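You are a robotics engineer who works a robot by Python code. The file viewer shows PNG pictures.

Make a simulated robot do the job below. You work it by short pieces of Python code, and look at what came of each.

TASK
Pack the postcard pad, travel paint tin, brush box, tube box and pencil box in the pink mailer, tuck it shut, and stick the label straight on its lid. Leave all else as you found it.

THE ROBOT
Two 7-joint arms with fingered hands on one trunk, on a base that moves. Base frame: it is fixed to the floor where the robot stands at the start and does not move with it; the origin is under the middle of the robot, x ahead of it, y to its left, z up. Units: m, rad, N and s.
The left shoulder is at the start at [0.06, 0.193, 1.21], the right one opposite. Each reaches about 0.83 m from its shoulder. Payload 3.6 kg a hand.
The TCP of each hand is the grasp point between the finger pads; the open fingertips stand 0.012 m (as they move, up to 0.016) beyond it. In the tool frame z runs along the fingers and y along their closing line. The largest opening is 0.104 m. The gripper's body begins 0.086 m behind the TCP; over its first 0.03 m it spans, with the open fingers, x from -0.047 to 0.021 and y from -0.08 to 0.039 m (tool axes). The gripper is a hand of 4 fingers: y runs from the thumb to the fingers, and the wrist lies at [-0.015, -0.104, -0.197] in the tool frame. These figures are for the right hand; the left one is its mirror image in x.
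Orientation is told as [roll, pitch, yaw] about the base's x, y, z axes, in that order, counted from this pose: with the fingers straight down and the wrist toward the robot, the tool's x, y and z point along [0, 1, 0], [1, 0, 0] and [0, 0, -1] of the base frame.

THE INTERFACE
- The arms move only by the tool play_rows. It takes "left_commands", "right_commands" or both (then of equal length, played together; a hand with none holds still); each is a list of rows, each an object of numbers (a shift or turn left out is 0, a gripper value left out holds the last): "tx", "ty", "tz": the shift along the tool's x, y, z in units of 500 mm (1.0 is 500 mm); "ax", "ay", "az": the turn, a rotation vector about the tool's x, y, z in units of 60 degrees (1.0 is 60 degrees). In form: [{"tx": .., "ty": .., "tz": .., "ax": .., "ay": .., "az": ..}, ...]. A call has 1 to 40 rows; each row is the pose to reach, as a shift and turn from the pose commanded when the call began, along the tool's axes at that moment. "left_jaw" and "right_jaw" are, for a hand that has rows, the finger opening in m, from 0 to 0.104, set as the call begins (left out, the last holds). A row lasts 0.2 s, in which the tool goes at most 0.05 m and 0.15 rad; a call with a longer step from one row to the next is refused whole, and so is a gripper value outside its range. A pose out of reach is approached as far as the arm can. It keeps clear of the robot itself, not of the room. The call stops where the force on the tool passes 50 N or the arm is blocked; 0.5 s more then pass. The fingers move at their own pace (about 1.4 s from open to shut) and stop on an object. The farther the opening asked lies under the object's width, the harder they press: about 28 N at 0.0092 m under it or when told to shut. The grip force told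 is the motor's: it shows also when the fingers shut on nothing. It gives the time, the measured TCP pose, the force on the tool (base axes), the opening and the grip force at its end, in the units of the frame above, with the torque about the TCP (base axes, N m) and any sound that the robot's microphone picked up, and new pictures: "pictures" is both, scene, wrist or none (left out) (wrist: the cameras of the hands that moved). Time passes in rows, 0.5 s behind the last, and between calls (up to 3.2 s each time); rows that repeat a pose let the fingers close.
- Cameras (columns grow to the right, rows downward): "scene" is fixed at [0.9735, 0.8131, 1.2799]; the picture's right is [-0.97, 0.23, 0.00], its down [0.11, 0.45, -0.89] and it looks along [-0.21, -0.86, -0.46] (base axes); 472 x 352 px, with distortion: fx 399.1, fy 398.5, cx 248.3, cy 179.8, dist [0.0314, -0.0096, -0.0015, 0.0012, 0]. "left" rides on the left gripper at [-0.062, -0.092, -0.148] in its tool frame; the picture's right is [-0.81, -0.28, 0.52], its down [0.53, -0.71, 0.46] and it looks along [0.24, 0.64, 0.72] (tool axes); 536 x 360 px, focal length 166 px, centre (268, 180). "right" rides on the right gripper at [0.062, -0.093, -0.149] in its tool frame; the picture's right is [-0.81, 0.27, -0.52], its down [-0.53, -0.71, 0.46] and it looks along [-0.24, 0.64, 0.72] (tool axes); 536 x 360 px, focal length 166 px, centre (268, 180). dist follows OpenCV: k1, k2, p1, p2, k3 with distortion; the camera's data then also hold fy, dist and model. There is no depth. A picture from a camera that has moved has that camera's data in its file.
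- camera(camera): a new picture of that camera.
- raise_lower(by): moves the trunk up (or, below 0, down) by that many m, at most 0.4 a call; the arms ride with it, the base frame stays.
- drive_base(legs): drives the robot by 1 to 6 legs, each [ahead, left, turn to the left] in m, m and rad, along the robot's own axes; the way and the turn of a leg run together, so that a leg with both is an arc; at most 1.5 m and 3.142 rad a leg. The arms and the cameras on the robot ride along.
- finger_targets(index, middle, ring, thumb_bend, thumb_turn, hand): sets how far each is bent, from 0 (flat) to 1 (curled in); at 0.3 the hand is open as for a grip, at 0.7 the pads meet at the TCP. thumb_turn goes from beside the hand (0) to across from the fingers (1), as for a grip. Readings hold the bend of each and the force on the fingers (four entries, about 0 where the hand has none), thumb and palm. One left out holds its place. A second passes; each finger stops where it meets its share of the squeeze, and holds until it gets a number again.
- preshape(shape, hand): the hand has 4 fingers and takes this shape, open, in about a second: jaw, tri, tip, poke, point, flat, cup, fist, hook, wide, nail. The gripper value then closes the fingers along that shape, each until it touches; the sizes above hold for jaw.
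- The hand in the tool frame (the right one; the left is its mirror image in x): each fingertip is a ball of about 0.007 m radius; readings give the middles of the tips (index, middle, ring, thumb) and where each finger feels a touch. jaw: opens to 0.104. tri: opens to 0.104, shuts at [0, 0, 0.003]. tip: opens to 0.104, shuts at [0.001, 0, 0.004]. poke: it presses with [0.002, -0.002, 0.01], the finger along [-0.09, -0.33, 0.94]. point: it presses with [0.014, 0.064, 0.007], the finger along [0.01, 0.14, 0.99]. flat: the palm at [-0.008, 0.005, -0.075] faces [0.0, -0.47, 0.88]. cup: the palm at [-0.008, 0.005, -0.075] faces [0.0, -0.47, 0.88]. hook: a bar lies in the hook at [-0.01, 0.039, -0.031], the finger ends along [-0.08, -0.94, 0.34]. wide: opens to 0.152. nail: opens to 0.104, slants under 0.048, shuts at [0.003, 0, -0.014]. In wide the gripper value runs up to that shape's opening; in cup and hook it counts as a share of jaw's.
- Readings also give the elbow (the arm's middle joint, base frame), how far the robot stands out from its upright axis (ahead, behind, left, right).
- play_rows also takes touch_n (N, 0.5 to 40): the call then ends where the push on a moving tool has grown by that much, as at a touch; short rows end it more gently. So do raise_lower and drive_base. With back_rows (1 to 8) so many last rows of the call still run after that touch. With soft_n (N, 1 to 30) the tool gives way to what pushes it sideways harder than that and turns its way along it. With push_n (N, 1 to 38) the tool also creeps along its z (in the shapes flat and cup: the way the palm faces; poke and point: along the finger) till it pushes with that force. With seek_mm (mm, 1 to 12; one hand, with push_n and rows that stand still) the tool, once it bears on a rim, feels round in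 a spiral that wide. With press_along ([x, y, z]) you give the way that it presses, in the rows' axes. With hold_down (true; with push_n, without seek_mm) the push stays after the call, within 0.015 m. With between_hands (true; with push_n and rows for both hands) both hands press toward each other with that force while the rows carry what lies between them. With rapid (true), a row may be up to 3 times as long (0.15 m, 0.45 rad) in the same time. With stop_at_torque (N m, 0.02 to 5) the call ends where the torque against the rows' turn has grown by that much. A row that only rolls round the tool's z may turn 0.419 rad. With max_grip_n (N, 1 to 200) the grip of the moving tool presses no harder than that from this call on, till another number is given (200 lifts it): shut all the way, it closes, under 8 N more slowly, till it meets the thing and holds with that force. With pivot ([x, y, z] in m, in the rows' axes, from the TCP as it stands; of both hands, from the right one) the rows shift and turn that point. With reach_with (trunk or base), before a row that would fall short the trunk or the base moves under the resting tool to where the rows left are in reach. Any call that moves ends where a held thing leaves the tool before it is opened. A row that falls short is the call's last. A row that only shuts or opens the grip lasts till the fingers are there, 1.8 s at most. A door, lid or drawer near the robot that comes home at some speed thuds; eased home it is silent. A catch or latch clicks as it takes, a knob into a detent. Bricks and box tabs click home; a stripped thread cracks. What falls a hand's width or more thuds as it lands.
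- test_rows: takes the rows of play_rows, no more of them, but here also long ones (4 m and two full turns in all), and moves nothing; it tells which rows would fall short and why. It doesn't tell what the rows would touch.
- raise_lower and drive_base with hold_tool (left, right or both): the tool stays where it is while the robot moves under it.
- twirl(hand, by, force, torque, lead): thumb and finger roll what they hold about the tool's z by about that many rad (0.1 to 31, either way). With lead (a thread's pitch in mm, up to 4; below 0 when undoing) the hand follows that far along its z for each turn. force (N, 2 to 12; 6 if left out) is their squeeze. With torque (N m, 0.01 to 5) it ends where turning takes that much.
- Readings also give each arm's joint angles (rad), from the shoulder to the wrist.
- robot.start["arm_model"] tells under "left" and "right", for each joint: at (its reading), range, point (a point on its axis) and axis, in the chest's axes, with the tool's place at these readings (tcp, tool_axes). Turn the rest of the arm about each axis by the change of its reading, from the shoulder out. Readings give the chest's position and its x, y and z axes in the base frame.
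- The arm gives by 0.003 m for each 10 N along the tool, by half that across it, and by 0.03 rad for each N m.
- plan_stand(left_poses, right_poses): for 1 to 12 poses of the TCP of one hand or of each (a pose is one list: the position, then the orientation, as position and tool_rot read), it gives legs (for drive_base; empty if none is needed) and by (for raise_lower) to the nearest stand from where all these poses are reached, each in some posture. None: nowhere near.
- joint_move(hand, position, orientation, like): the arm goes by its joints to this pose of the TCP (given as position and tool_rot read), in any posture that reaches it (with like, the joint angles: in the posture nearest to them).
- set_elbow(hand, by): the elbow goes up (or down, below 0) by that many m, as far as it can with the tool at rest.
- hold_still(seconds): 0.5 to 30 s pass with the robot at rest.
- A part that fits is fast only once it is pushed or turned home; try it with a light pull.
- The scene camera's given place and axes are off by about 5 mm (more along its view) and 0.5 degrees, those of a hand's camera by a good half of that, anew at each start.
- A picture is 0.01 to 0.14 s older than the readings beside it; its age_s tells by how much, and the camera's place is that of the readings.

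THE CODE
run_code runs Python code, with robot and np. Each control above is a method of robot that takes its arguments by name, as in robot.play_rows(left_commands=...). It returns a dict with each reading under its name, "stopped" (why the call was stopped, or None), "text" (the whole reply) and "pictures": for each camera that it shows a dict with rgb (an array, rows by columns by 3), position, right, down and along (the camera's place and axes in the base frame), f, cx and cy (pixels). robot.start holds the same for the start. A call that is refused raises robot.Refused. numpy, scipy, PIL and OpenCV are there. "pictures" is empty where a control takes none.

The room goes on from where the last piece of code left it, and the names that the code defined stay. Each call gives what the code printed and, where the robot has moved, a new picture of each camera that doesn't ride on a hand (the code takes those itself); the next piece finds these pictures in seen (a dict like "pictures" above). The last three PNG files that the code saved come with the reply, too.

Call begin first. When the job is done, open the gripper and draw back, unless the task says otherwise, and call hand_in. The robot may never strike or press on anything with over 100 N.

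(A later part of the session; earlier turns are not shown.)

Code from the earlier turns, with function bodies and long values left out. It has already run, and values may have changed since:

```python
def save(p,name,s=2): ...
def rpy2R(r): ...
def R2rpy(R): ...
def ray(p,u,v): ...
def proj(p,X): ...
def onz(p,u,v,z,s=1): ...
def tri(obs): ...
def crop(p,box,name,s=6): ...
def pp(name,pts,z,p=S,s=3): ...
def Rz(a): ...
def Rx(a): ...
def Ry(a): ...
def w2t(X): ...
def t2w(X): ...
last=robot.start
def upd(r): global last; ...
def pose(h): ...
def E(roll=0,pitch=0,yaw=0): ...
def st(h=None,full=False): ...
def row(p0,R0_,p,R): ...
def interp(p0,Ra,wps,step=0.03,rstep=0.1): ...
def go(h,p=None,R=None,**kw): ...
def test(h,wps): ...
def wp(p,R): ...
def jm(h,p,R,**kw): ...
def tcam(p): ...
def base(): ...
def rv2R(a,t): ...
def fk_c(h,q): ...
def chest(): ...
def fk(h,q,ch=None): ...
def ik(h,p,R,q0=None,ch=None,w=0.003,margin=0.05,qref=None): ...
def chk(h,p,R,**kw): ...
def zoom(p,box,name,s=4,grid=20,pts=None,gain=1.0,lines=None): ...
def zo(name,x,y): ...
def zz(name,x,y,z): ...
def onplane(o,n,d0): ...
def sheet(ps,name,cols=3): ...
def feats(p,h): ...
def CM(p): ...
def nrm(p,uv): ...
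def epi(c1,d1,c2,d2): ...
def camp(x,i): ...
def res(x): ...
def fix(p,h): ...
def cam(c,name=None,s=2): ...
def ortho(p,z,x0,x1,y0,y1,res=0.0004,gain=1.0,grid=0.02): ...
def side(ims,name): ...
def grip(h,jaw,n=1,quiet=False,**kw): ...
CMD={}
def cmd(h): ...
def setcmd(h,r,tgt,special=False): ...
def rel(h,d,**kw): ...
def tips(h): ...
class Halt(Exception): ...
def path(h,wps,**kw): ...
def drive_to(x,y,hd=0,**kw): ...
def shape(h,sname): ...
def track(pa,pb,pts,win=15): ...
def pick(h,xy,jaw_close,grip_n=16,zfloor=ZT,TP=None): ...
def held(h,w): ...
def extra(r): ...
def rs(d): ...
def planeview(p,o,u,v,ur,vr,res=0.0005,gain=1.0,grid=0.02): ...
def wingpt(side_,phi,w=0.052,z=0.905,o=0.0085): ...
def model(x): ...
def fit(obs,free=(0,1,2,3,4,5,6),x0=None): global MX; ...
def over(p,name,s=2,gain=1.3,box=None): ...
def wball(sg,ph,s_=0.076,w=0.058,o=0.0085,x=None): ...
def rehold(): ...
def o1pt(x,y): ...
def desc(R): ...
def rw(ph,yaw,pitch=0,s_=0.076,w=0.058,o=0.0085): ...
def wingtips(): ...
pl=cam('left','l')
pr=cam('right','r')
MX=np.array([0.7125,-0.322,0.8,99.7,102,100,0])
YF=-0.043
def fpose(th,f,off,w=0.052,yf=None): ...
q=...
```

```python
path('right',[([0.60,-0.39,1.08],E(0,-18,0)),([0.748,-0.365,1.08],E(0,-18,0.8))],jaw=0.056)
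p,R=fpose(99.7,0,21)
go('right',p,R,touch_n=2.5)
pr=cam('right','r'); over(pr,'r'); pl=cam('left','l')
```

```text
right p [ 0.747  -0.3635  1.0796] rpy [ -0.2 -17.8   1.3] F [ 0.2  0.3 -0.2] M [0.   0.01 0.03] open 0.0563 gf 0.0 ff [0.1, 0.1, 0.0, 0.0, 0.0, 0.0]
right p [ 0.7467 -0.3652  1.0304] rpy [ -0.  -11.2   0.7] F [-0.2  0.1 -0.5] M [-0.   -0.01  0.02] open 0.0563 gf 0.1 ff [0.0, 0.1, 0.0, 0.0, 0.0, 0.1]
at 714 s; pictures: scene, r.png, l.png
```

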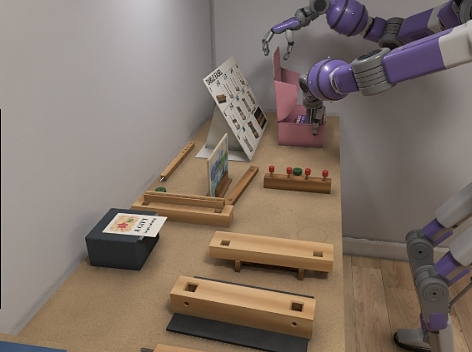

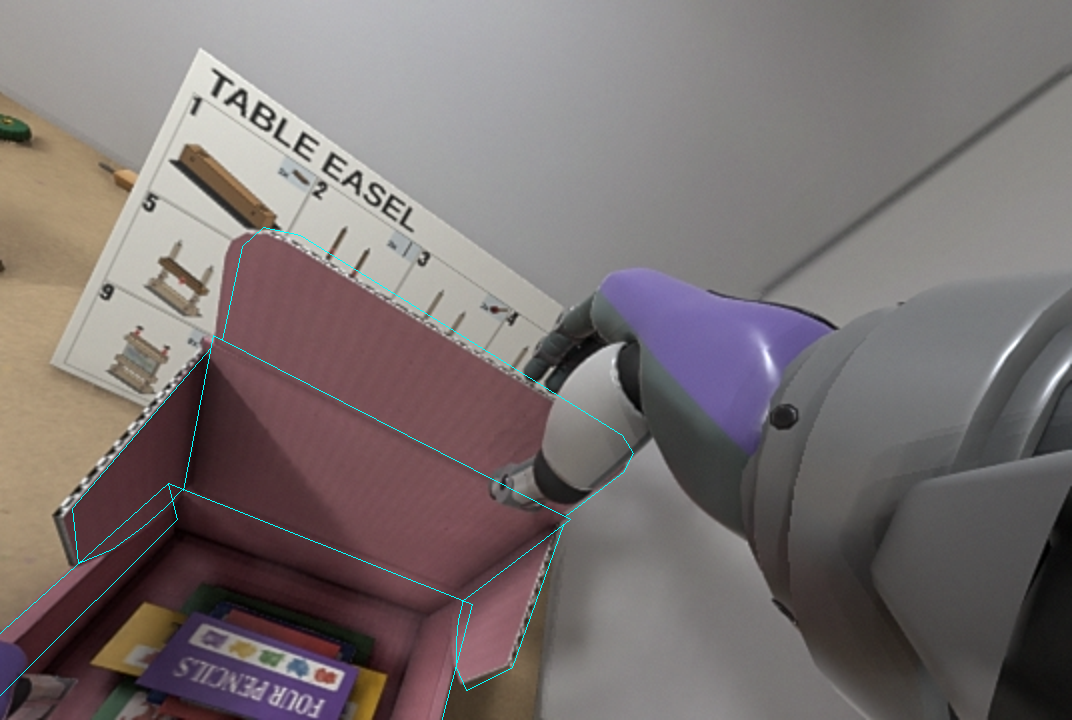

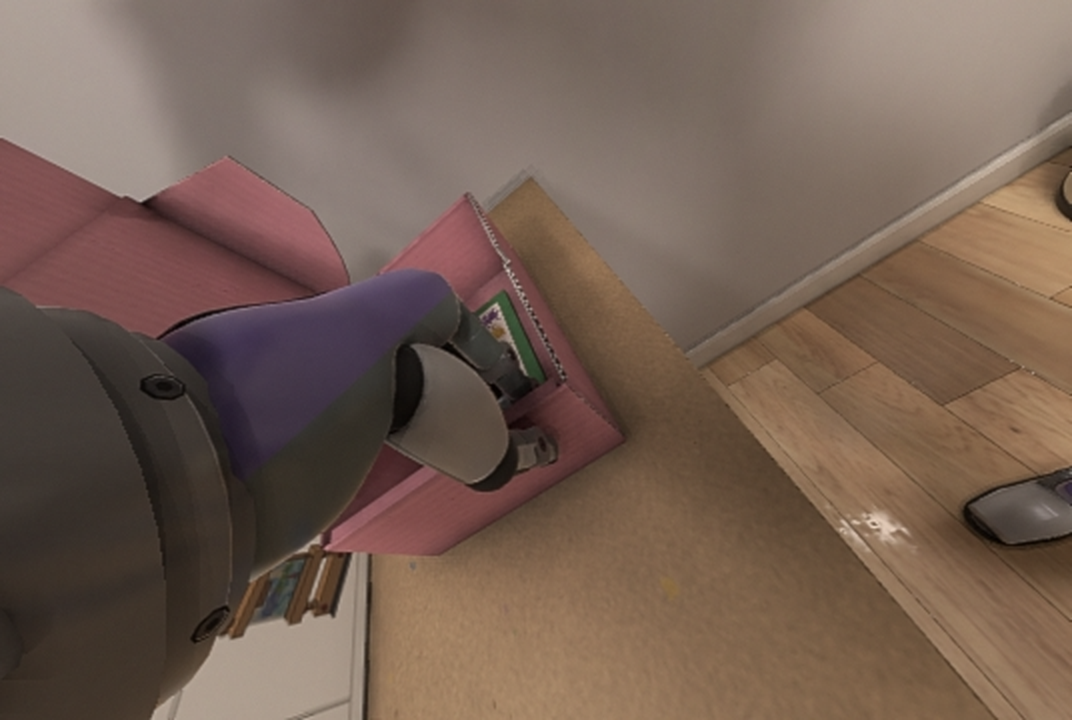

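```python
go('right',*fpose(92,0,11),jaw=0.014,step=0.008,hold=3)
grip('right',0.0,n=3,max_grip_n=18)
path('right',[fpose(91,8,10),fpose(91,16,9),fpose(92,25,7),fpose(92,35,5),fpose(93,45,3)],step=0.006,rstep=0.06)
st('right',True); st('left')
pr=cam('right','r'); ps=cam('scene'); zoom(ps,(230,10,370,160),'s',s=6)
```

```text
right p [ 0.7198 -0.364   1.0325] rpy [-0.1 -9.   0.7] F [0.2 0.4 0.3] M [-0.    0.01 -0.03] open 0.0113 gf 0.0 ff [0.1, 0.1, 0.0, 0.0, 0.1, 0.0]
right p [ 0.7189 -0.3641  1.0332] rpy [-0.3 -9.1  0.9] F [ 0.  -1.   0.2] M [-0.07  0.    0.15] open 0.0005 gf 18.5 ff [8.3, 4.6, 4.2, 0.0, 16.8, 0.0]
   tips [[0.0051, 0.0059, 0.004], [-0.0118, 0.0063, 0.0042], [-0.028, 0.0069, 0.0016], [-0.0004, -0.0057, 0.0021]]
right p [ 0.684  -0.3649  1.0258] rpy [ -0.3 -45.4   1.4] F [-1.5 -1.5 10.1] M [-0.17  0.08  0.14] open 0.0012 gf 17.3 ff [10.3, 5.6, 6.7, 0.0, 20.3, 0.0]
right p [ 0.684  -0.3649  1.0258] rpy [ -0.3 -45.4   1.4] F [-1.5 -1.5 10.1] M [-0.17  0.08  0.14] open 0.0012 gf 17.3 ff [10.3, 5.6, 6.7, 0.0, 20.3, 0.0]
   q [0.367, 1.016, 0.098, 1.918, 0.454, -0.403, 0.585] elbow [ 0.189 -0.429  1.043] tips [[0.0054, 0.0072, 0.004], [-0.0109, 0.0076, 0.0042], [-0.0271, 0.0081, 0.001], [0.0004, -0.005, 0.0017]] bend [0.7, 0.7, 0.68, 0.7, 1.0]
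base [0.1123 0.0287] 0.034702147913848215 trunk [-0.439, 0.097] chest [0.1523 0.0314 1.2173] out [0.596, 0.26, 0.26, 0.536]
left p [ 0.5777 -0.2075  0.8011] rpy [ -0.2  -0.3 -91.1] F [-1.1  1.4 15.9] M [ 0.04  0.01 -0.04] open 0.0 gf 28.3 ff [20.9, 6.3, 4.0, 0.0, 32.6, 0.0]
at 720 s; pictures: scene, r.png, s.png
```

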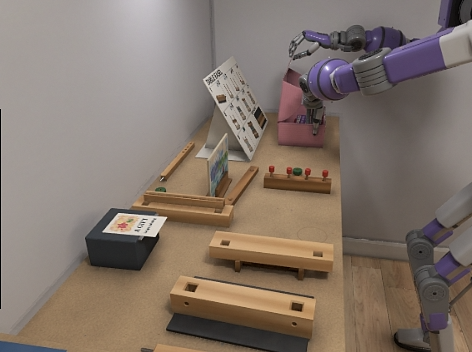

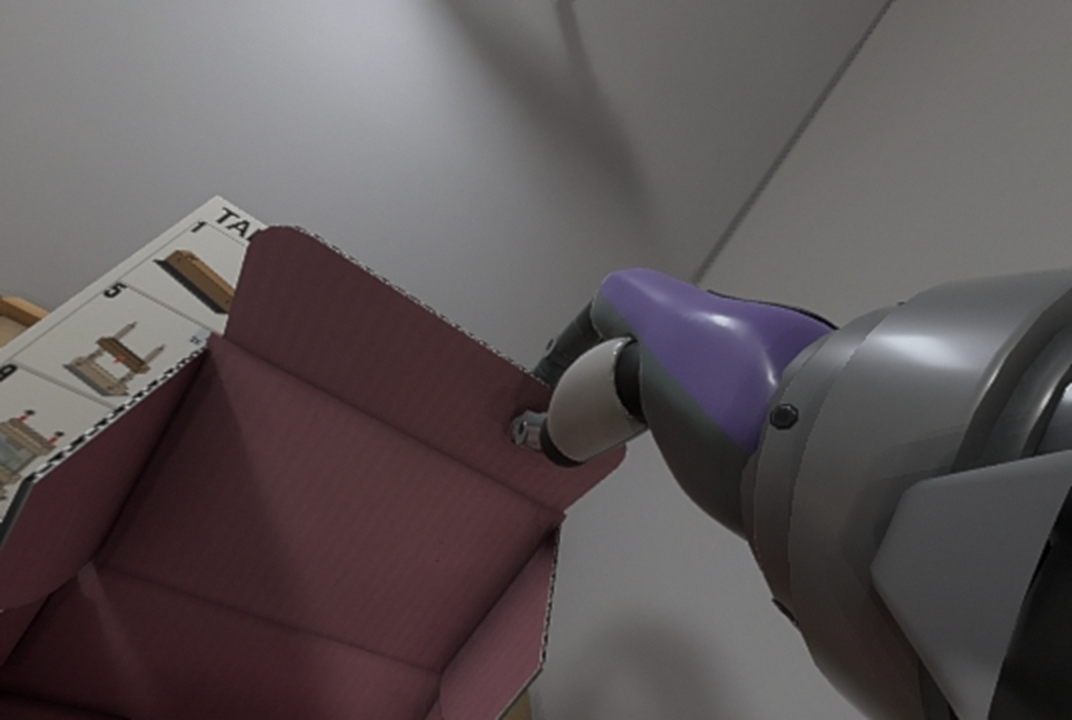

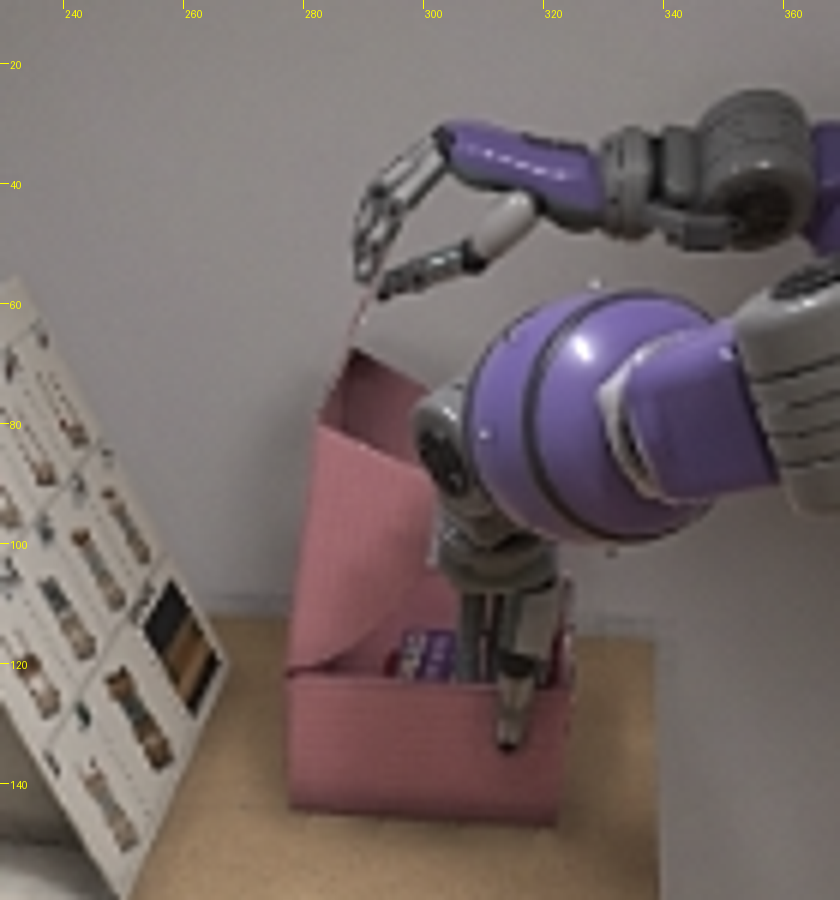

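```python
X0=MX.copy()
fit([('lidL',pr,213,333,2),('lidR',pr,565,515,2),('flL',pr,258,233,2),('hL',pr,92,562,2),('hR',pr,440,670,2),('tipR',pr,542,668,2),('tipL',pr,27,478,2)],free=(3,4,5,6),x0=list(X0[:3])+[88,102,100,30])
over(pr,'r',gain=1.6)
def fl_coord(P):
    m=model(MX); c=m['Fp'](0,0); ew=m['Fp'](0,1)-c; en=m['Fp'](0,0,1)-c; d=np.atleast_2d(P)-c
    return np.c_[d@m['ey'],d@ew,d@en].round(4)
print(fl_coord(tips('right')))
```

```text
MX [0.7125, -0.322, 0.8, 87.5088, 100.493, 101.653, 26.1652] res {'lidL': 1.9, 'lidR': 3.7, 'flL': 4.4, 'hL': 5.3, 'hR': 9.3, 'tipR': 1.3, 'tipL': 1.4}
[[-0.037   0.051  -0.0114]
 [-0.0533  0.051  -0.0119]
 [-0.0695  0.0542 -0.0116]
 [-0.0421  0.0497  0.0009]]
at 720 s; pictures: r.png
```

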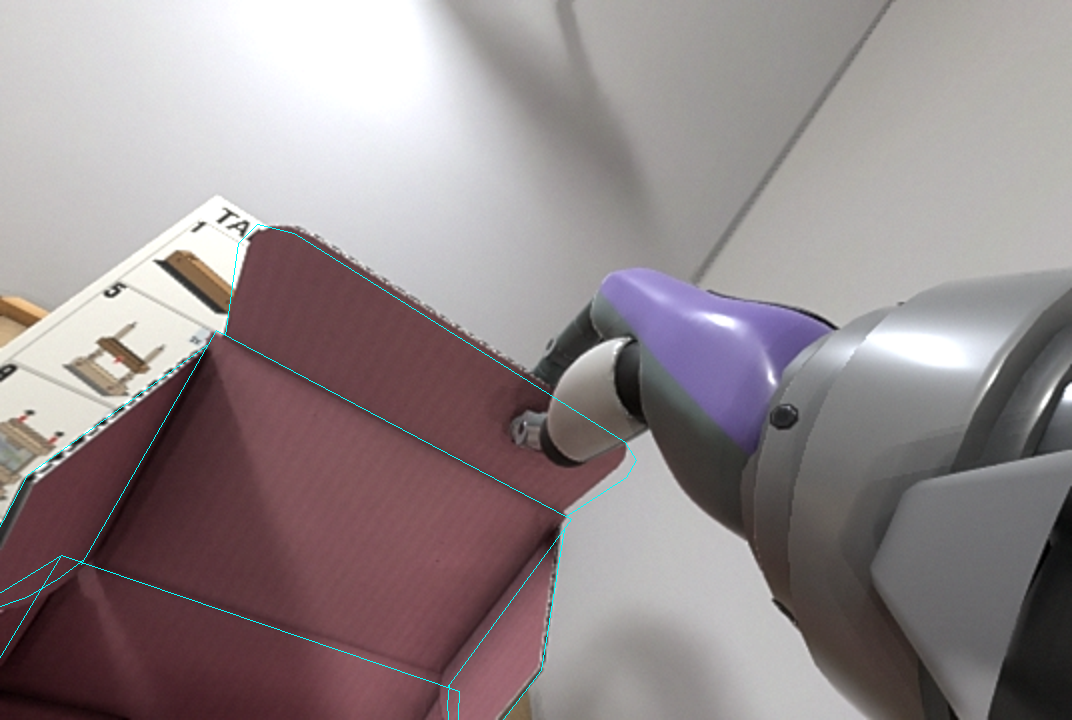

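```python
MX=X0.copy()
path('right',[fpose(93,55,-3),fpose(94,65,-6),fpose(94,75,-8)],step=0.005,rstep=0.05)
st('right',True); st('left')
pr=cam('right','r'); ps=cam('scene'); zoom(ps,(230,10,370,160),'s',s=6)
```

```text
right p [ 0.6725 -0.3665  0.9938] rpy [  0.2 -63.1   0.7] F [-1.4 -0.4  6.3] M [-0.04 -0.05  0.08] open 0.0005 gf 17.8 ff [10.9, 6.2, 2.7, 0.0, 14.1, 0.0]
right p [ 0.6725 -0.3665  0.9938] rpy [  0.2 -63.1   0.7] F [-1.4 -0.4  6.3] M [-0.04 -0.05  0.08] open 0.0005 gf 17.8 ff [10.9, 6.2, 2.7, 0.0, 14.1, 0.0]
   q [0.271, 0.686, 0.194, 1.803, 0.241, 0.035, 0.471] elbow [ 0.162 -0.363  0.971] tips [[0.006, 0.0069, 0.0039], [-0.0116, 0.006, 0.0043], [-0.0268, 0.0071, -0.001], [-0.0002, -0.0058, 0.0022]] bend [0.7, 0.7, 0.7, 0.71, 1.0]
base [0.1123 0.0287] 0.034702147913848215 trunk [-0.439, 0.097] chest [0.1527 0.0311 1.2172] out [0.578, 0.26, 0.26, 0.491]
left p [ 0.5778 -0.2076  0.8011] rpy [ -0.2  -0.2 -91.1] F [-0.8  1.7 15.9] M [ 0.01 -0.   -0.03] open 0.0 gf 28.1 ff [20.6, 6.2, 3.9, 0.1, 32.9, 0.0]
at 723 s; pictures: scene, r.png, s.png
```

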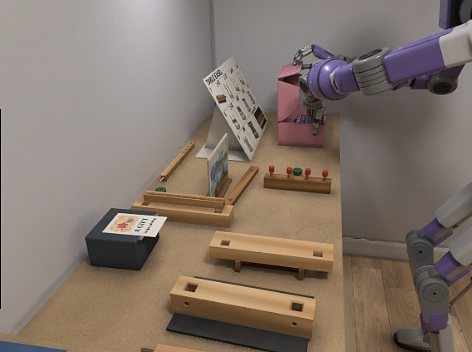

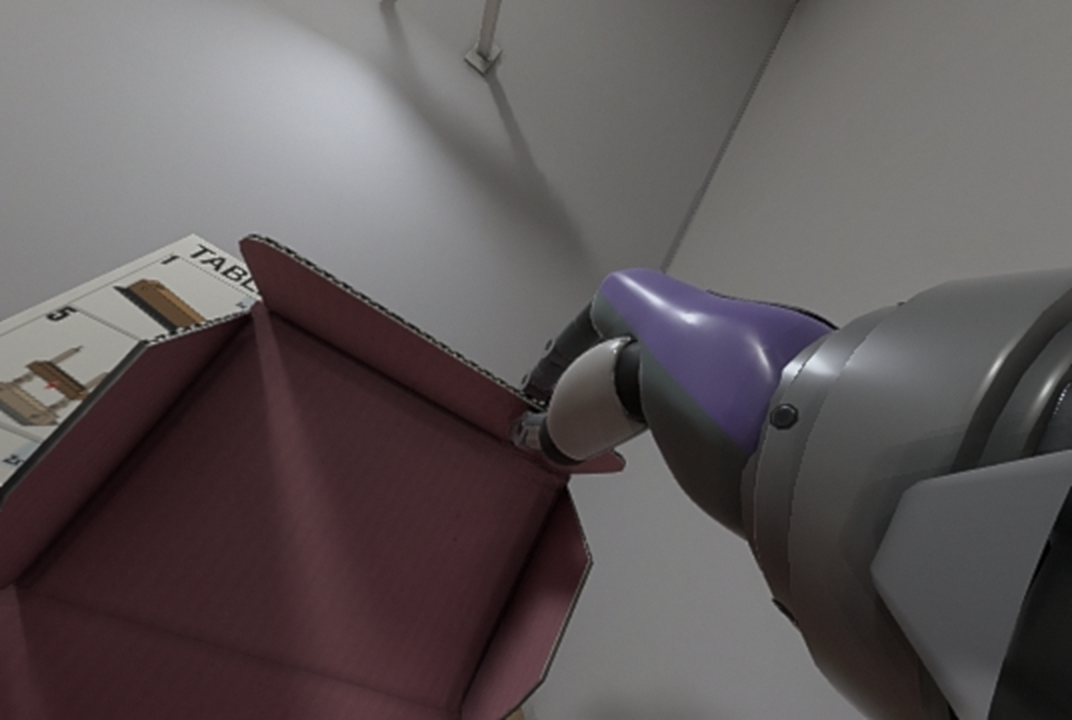

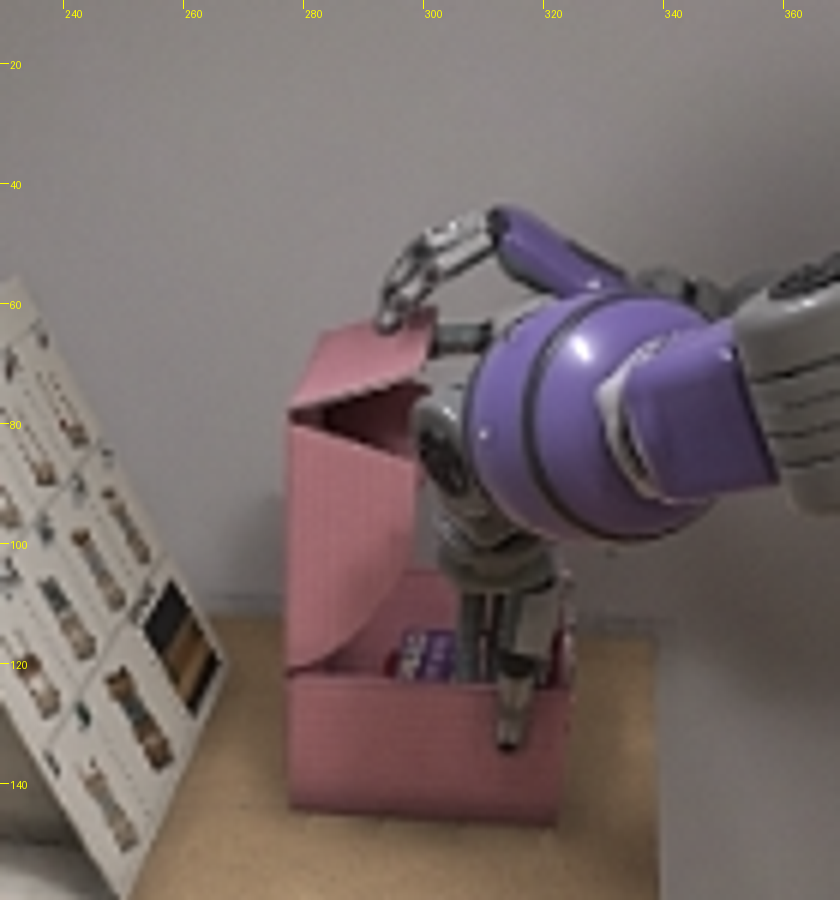

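```python
fit([('lidL',pr,254,303,2),('lidR',pr,570,478,2),('flL',pr,243,240,2),('hL',pr,12,586,2),('tipR',pr,591,560,2),('tip2R',pr,541,682,2),('tipL',pr,143,343,2)],free=(3,4,5,6),x0=list(X0[:3])+[94,102,100,75])
print(fl_coord(tips('right')))
MX=X0.copy()
path('right',[fpose(95,85,-10),fpose(95,95,-12),fpose(95,101,-14)],step=0.005,rstep=0.05)
st('right',True); st('left')
pr=cam('right','r'); ps=cam('scene'); zoom(ps,(230,10,370,160),'s',s=6)
```

```text
MX [0.7125, -0.322, 0.8, 94.1939, 101.2781, 101.7805, 77.8251] res {'lidL': 1.4, 'lidR': 1.8, 'flL': 3.0, 'hL': 8.2, 'tipR': 0.7, 'tip2R': 2.7, 'tipL': 0.3}
[[-0.0379  0.0493 -0.007 ]
 [-0.0555  0.049  -0.006 ]
 [-0.0707  0.054  -0.0081]
 [-0.0441  0.0532  0.0052]]
right p [ 0.67   -0.366   0.9705] rpy [  0.2 -82.    0.4] F [-0.3  0.2  6.9] M [-0.08 -0.23 -0.03] open 0.0004 gf 17.8 ff [12.6, 7.8, 1.8, 0.0, 15.1, 0.0]
right p [ 0.67   -0.366   0.9705] rpy [  0.2 -82.    0.4] F [-0.3  0.2  6.9] M [-0.08 -0.23 -0.03] open 0.0004 gf 17.8 ff [12.6, 7.8, 1.8, 0.0, 15.1, 0.0]
   q [0.37, 0.494, 0.168, 1.48, 0.171, 0.599, 0.377] elbow [ 0.183 -0.314  0.936] tips [[0.006, 0.0069, 0.0039], [-0.0115, 0.0073, 0.0037], [-0.0269, 0.0069, 0.0003], [-0.0003, -0.0059, 0.0028]] bend [0.7, 0.7, 0.7, 0.71, 1.0]
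base [0.1123 0.0287] 0.034702147913848215 trunk [-0.439, 0.097] chest [0.1528 0.0313 1.2172] out [0.575, 0.26, 0.26, 0.478]
left p [ 0.5778 -0.2076  0.8011] rpy [ -0.2  -0.2 -91.1] F [-1.   2.  15.3] M [ 0.03 -0.01 -0.07] open 0.0 gf 28.6 ff [20.7, 6.1, 3.8, 0.0, 32.8, 0.0]
at 725 s; pictures: scene, r.png, s.png
```

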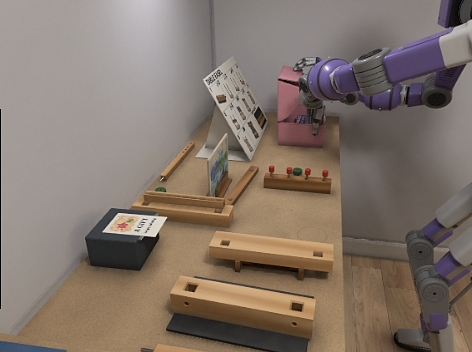

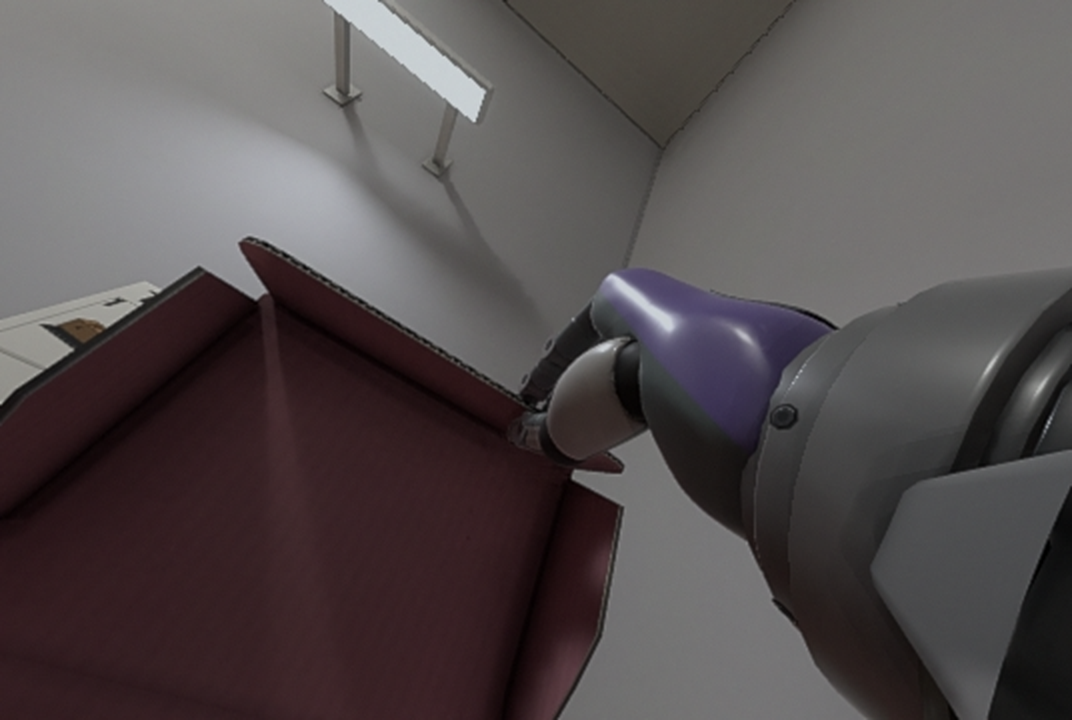

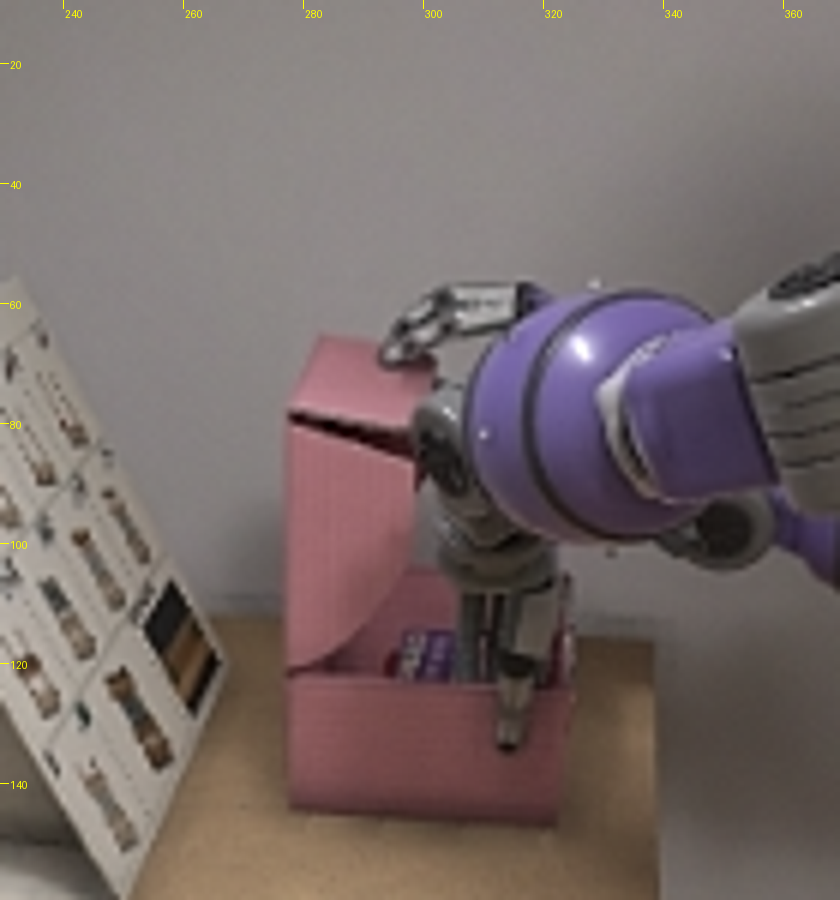

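```python
fit([('lidL',pr,260,299,2),('lidR',pr,572,474,2),('flL',pr,242,243,2),('tipR',pr,622,508,2),('tip2R',pr,601,636,2),('tipL',pr,199,269,2)],free=(3,4,5,6),x0=list(X0[:3])+[95,102,100,101])
MX=X0.copy()
path('right',[fpose(96,88,-8),fpose(97,78,-5)],step=0.006,rstep=0.06,jaw=0.008)
path('right',[fpose(98,72,-4)],step=0.006,rstep=0.06,jaw=0.05,hold=3)
p,R=cmd('right')
go('right',p-0.06*R[:,2],R)
go('right',[0.57,-0.40,1.06],E(0,-25,-5))
pr=cam('right','r'); ps=cam('scene'); zoom(ps,(230,10,370,160),'s',s=6)
```

```text
MX [0.7125, -0.322, 0.8, 94.8444, 99.5976, 101.1093, 103.3684] res {'lidL': 3.1, 'lidR': 1.9, 'flL': 0.9, 'tipR': 2.6, 'tip2R': 6.0, 'tipL': 1.6}
right p [ 0.6809 -0.3668  0.9887] rpy [  1.2 -65.7  -0.4] F [-0.8  0.5  1.4] M [ 0.    0.   -0.03] open 0.0079 gf 0.0 ff [0.6, 0.6, 0.4, 0.1, 0.0, 0.0]
right p [ 0.686  -0.366   0.9973] rpy [  0.1 -59.8   0.5] F [-1.2 -0.3  0.1] M [-0.02 -0.02  0.  ] open 0.0498 gf 0.0 ff [0.1, 0.0, 0.0, 0.0, 0.0, 0.0]
right p [ 0.6335 -0.3644  1.029 ] rpy [  0.1 -59.8   0.5] F [ 0.2  0.2 -0.3] M [ 0.02 -0.01  0.03] open 0.0501 gf 0.1 ff [0.1, 0.0, 0.0, 0.0, 0.0, 0.0]
right p [ 0.5708 -0.3989  1.0572] rpy [  0.3 -24.8  -5.3] F [-0.4 -0.3  0.1] M [ 0.02 -0.01  0.01] open 0.0501 gf 0.1 ff [0.1, 0.0, 0.0, 0.0, 0.0, 0.0]
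at 731 s; pictures: scene, r.png, s.png
```

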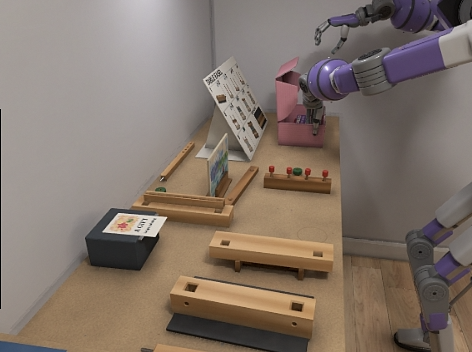

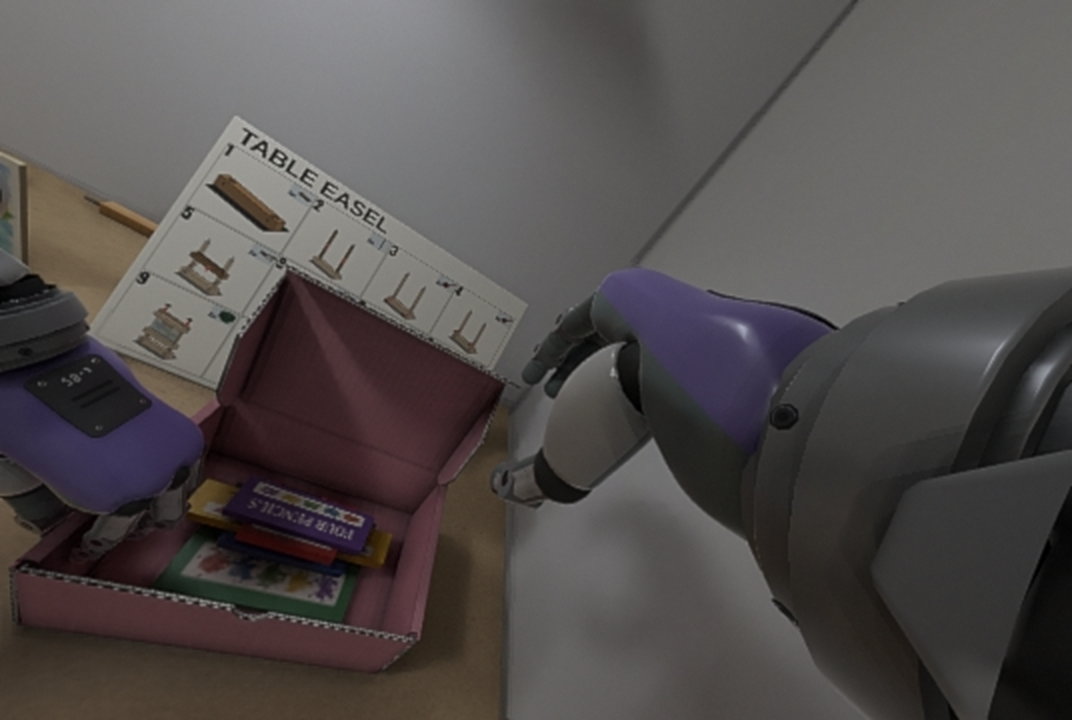

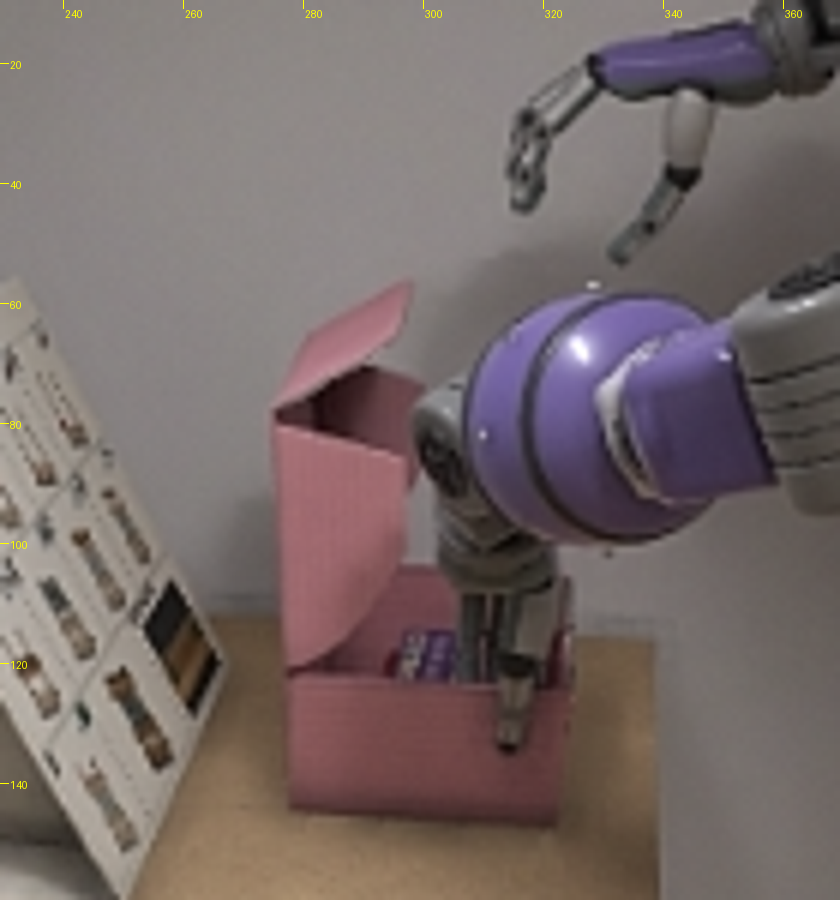

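```python
T=tips('left'); print(T.round(4)); wallc=(T[:3].mean(0)+T[3])/2; print('wall centre',wallc)
grip('left',0.03,n=3,max_grip_n=200); CMD.clear()
p,R=pose('left')
go('left',[p[0]-0.003,-0.204,0.86],E(0,0,-91))
go('left',[0.575,-0.15,0.89],E(0,-15,-90))
shape('left','point'); CMD.clear()
print(last['left_fingertips'])
RL=E(0,-28,-89.2); LI=np.array(last['left_fingertips'][0])
chk('left',np.array([0.60,-0.2036,0.83])-RL@LI,RL)
go('left',np.array([0.60,-0.2036,0.848])-RL@LI,RL)
pl=cam('left','l'); pr=cam('right','r'); ps=cam('scene'); zoom(ps,(230,10,370,160),'s',s=6)
```

```text
[[ 0.574  -0.2126  0.7953]
 [ 0.5912 -0.2132  0.7985]
 [ 0.6066 -0.2123  0.801 ]
 [ 0.5782 -0.1948  0.7974]]
wall centre [ 0.5844 -0.2037  0.7978]
left p [ 0.5777 -0.2068  0.793 ] rpy [ -0.3   0.1 -91.1] F [ 0.5 -0.4  0.6] M [ 0.   -0.01  0.  ] open 0.0311 gf 0.1 ff [0.1, 0.0, 0.1, 0.0, 0.0, 0.1]
   tips [[-0.0055, 0.0215, 0.0035], [0.0115, 0.0225, 0.0032], [0.0271, 0.0215, 0.0004], [0.0002, -0.0231, 0.0029]]
left p [ 0.5755 -0.2028  0.8618] rpy [  0.2  -0.2 -91. ] F [-0.1  0.5  0.4] M [-0.03  0.04 -0.04] open 0.0311 gf 0.0 ff [0.0, 0.0, 0.1, 0.1, 0.0, 0.1]
left p [ 0.5741 -0.1499  0.888 ] rpy [  0.3 -14.9 -90.1] F [ 0.5 -0.1 -0.3] M [ 0.01  0.   -0.03] open 0.0311 gf 0.0 ff [0.1, 0.0, 0.1, 0.1, 0.0, 0.1]
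point 0.0001 [[-0.0146, 0.063, 0.0001], [0.0105, -0.0063, -0.0579], [0.0255, -0.0092, -0.062], [-0.0173, 0.031, -0.0268]] [0.28, 1.0, 1.0, 0.99, 0.87]
[[-0.0146, 0.063, 0.0001], [0.0105, -0.0063, -0.0579], [0.0255, -0.0092, -0.062], [-0.0173, 0.031, -0.0268]]
left [ 0.614 -0.148  0.801] [  0. -28. -89.] q [ 1.26  0.07 -1.15  0.91  1.95 -0.78 -1.42] err 0.000 0.001 elbow [0.412 0.215 1.006]
left p [ 0.612  -0.1479  0.8184] rpy [ -0.5 -28.5 -89. ] F [ 0.8 -0.4 -0.3] M [ 0.    0.   -0.03] open 0.0001 gf 0.0 ff [0.0, 0.1, 0.1, 0.0, 0.0, 0.0]
at 739 s; pictures: scene, l.png, r.png, s.png
```

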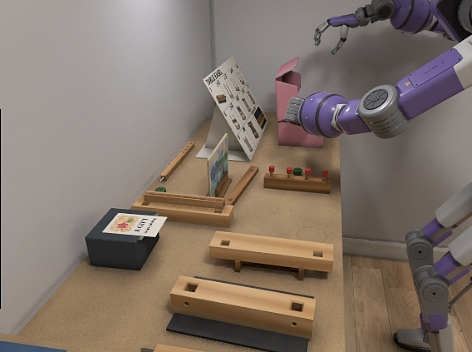

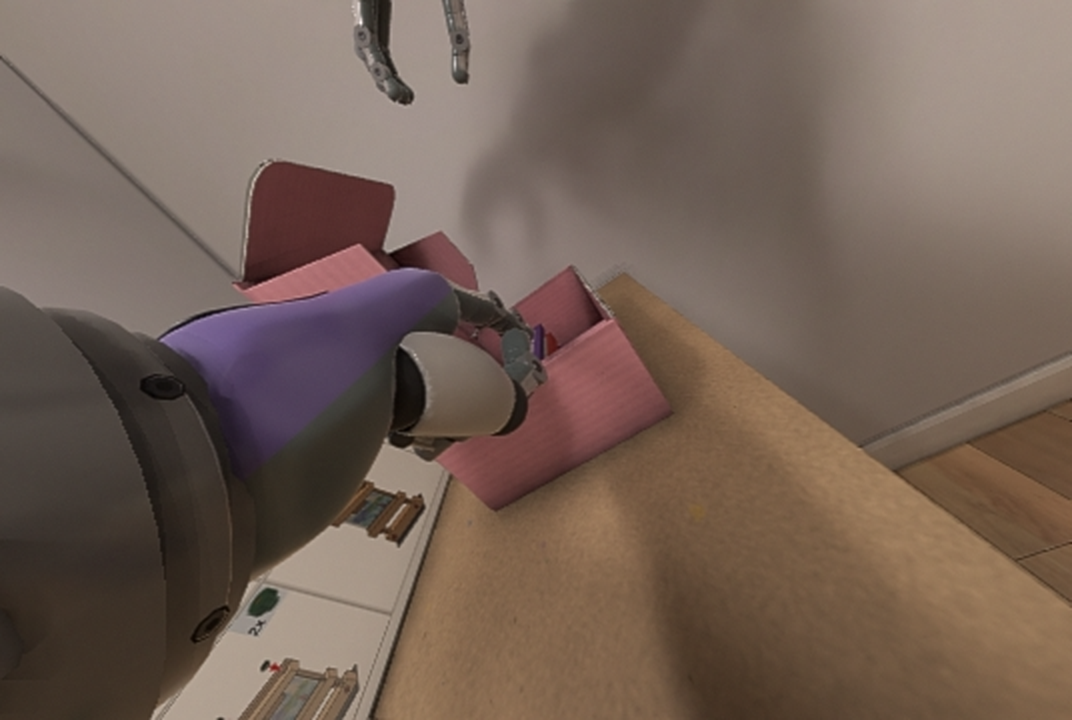

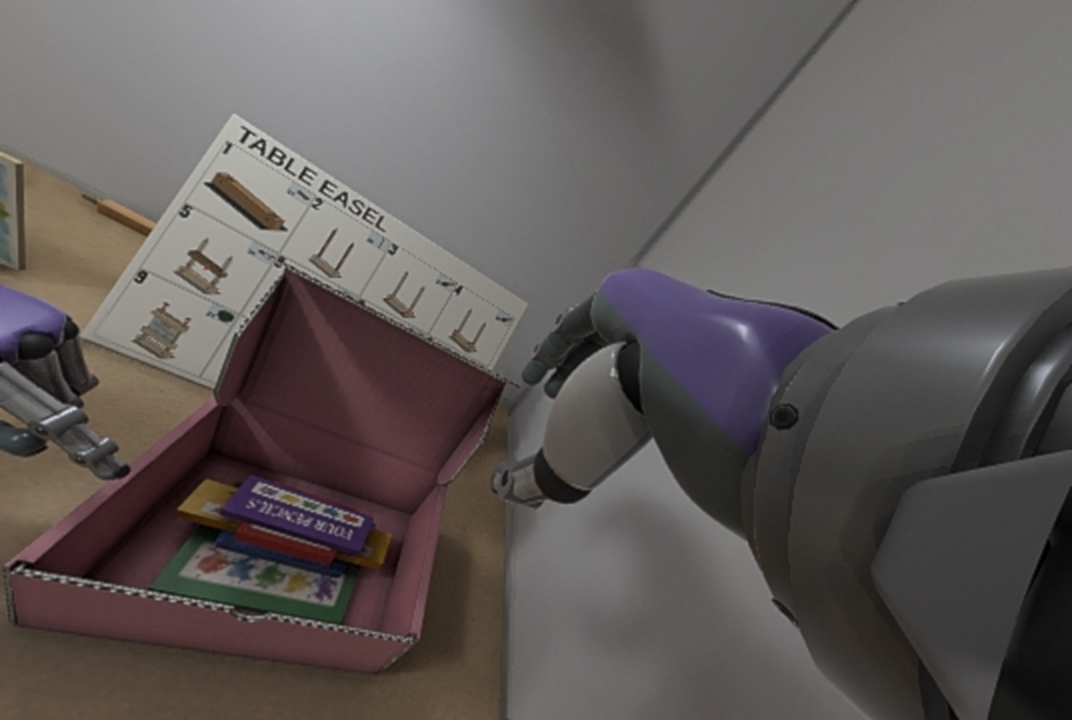

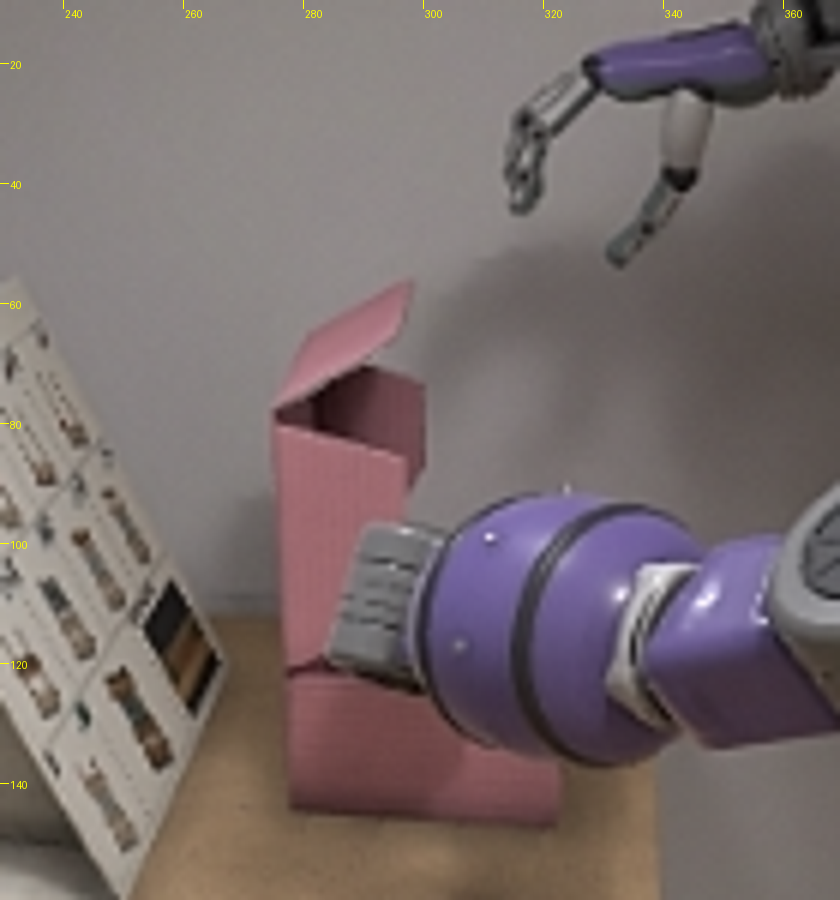

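```python
fit([('FLtop',pl,614,319,2),('FLbot',pl,673,412,2),('BLbot',pl,496,512,2),('FRtop',pl,572,265,2),('lidL',pl,233,284,2),('tipL',pl,359,243,2),('tipR',pl,442,232,2),('flL',pl,259,166,2),('flR',pl,393,187,2),
     ('FLtop',pr,5,565,2),('FLbot',pr,12,627,2),('FRtop',pr,419,638,2),('FRbot',pr,380,672,2)],x0=list(X0[:3])+[98,101,101,68])
T=tips('left'); print(T[0])
rimc=[model(MX)['B'](a,0.121,0.823) for a in (-0.15,-0.112,-0.05)]; print(np.round(rimc,4))
zoom(pr,(0,180,130,330),'z1',s=6,gain=1.6,pts=[T[0],T[0]-[0,0,0.0247]]+rimc,lines=model(MX)['lines'])
zoom(pl,(100,60,360,270),'z2',s=4,gain=1.1,lines=model(MX)['lines'])
```

```text
MX [0.7119, -0.3204, 2.2803, 97.0465, 94.6416, 101.9972, 65.2438] res {'FLtop': 1.1, 'FLbot': 0.5, 'BLbot': 0.5, 'FRtop': 0.1, 'lidL': 1.6, 'tipL': 0.2, 'tipR': 0.2, 'flL': 0.5, 'flR': 2.6, 'FRbot': 0.3}
[ 0.5983 -0.2036  0.8485]
[[ 0.5572 -0.2054  0.823 ]
 [ 0.5952 -0.2039  0.823 ]
 [ 0.6571 -0.2015  0.823 ]]
at 739 s; pictures: z1.png, z2.png
```

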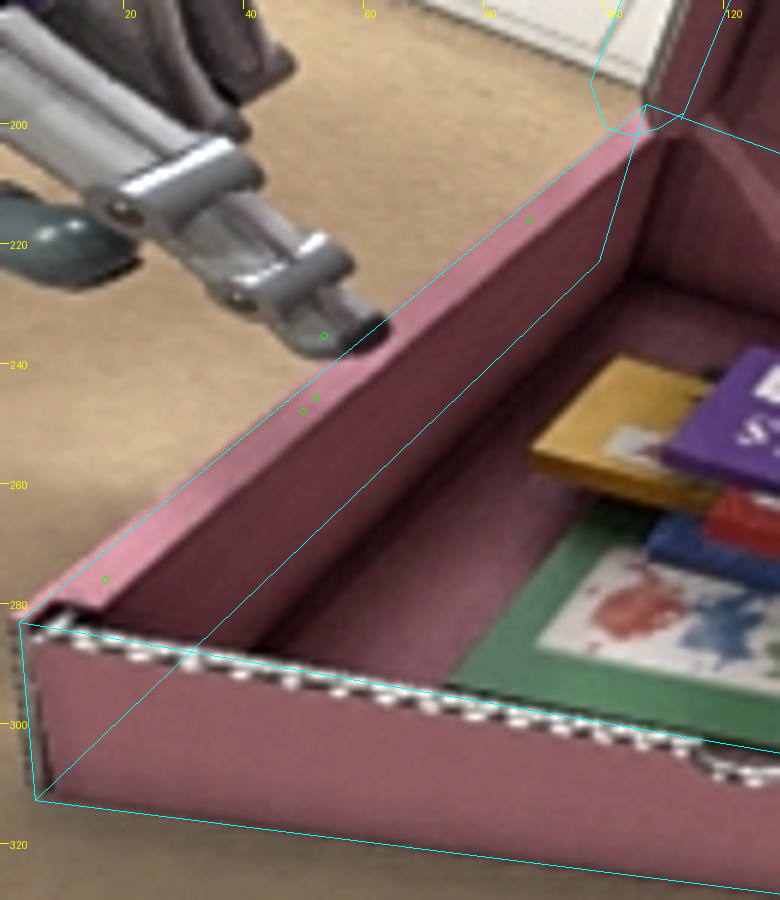

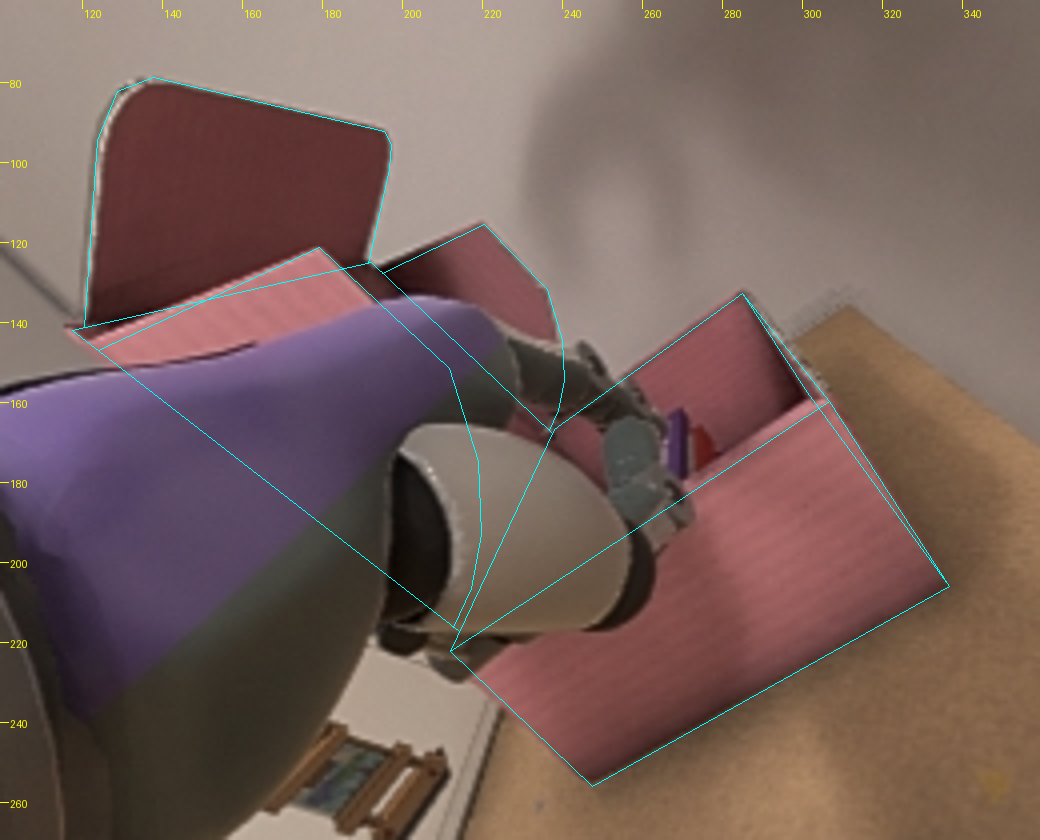

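```python
MX[4]=101
r=go('left',np.array([0.598,-0.2028,0.824])-RL@LI,RL,touch_n=3,step=0.003)
print(tips('left')[0], last.get('left_touch'))
p,R=pose('left'); dn=(R.T@np.array([0,0,-1.])).round(3).tolist()
r=grip('left',0.0,n=12,push_n=12,hold_down=True,press_along=dn) if False else upd(robot.play_rows(left_commands=[{}]*12,push_n=12,hold_down=True,press_along=dn)); extra(r)
st('left',True); print(tips('left')[0], last.get('left_touch'))
pr=cam('right'); pl=cam('left','l'); zoom(pr,(0,180,130,330),'z1',s=6,gain=1.6)
```

```text
>> stopped in row 10 (left hand): the force on the tool changed by as much as was asked; the commanded pose now lies on the row's line, as far along as the tool got
left p [ 0.6121 -0.149   0.8008] rpy [ -0.2 -28.7 -88.9] F [0.7 0.3 3.5] M [-0.15  0.07 -0.01] open 0.0001 gf 0.1 ff [3.3, 0.0, 0.1, 0.1, 0.1, 0.0]
STOPPED stopped in row 10 (left hand): the force on the tool changed by as much as was asked; the commanded pose now lies on the row's line, as far along as the tool got
[ 0.5991 -0.2051  0.8322] [[-0.014, 0.0618, 0.0041], None, None, None]
left p [ 0.6124 -0.1493  0.7971] rpy [ -0.5 -30.1 -88.8] F [ 0.7 -0.1 12.1] M [-0.68  0.19  0.04] open 0.0001 gf 0.0 ff [12.8, 0.1, 0.0, 0.0, 0.0, 0.0]
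   q [1.243, 0.054, -1.129, 0.873, 1.998, -0.785, -1.492] elbow [0.408 0.212 1.002] tips [[-0.0141, 0.0641, -0.0007], [0.0105, -0.0063, -0.0579], [0.0255, -0.0092, -0.062], [-0.0173, 0.031, -0.0268]] bend [0.28, 1.0, 1.0, 0.99, 0.87]
base [0.1123 0.0287] 0.034702147913848215 trunk [-0.438, 0.098] chest [0.1533 0.0301 1.2163] out [0.558, 0.26, 0.261, 0.559]
[ 0.5994 -0.2046  0.8299] [[-0.0143, 0.0617, 0.0033], None, None, None]
at 745 s; pictures: scene, l.png, z1.png
```

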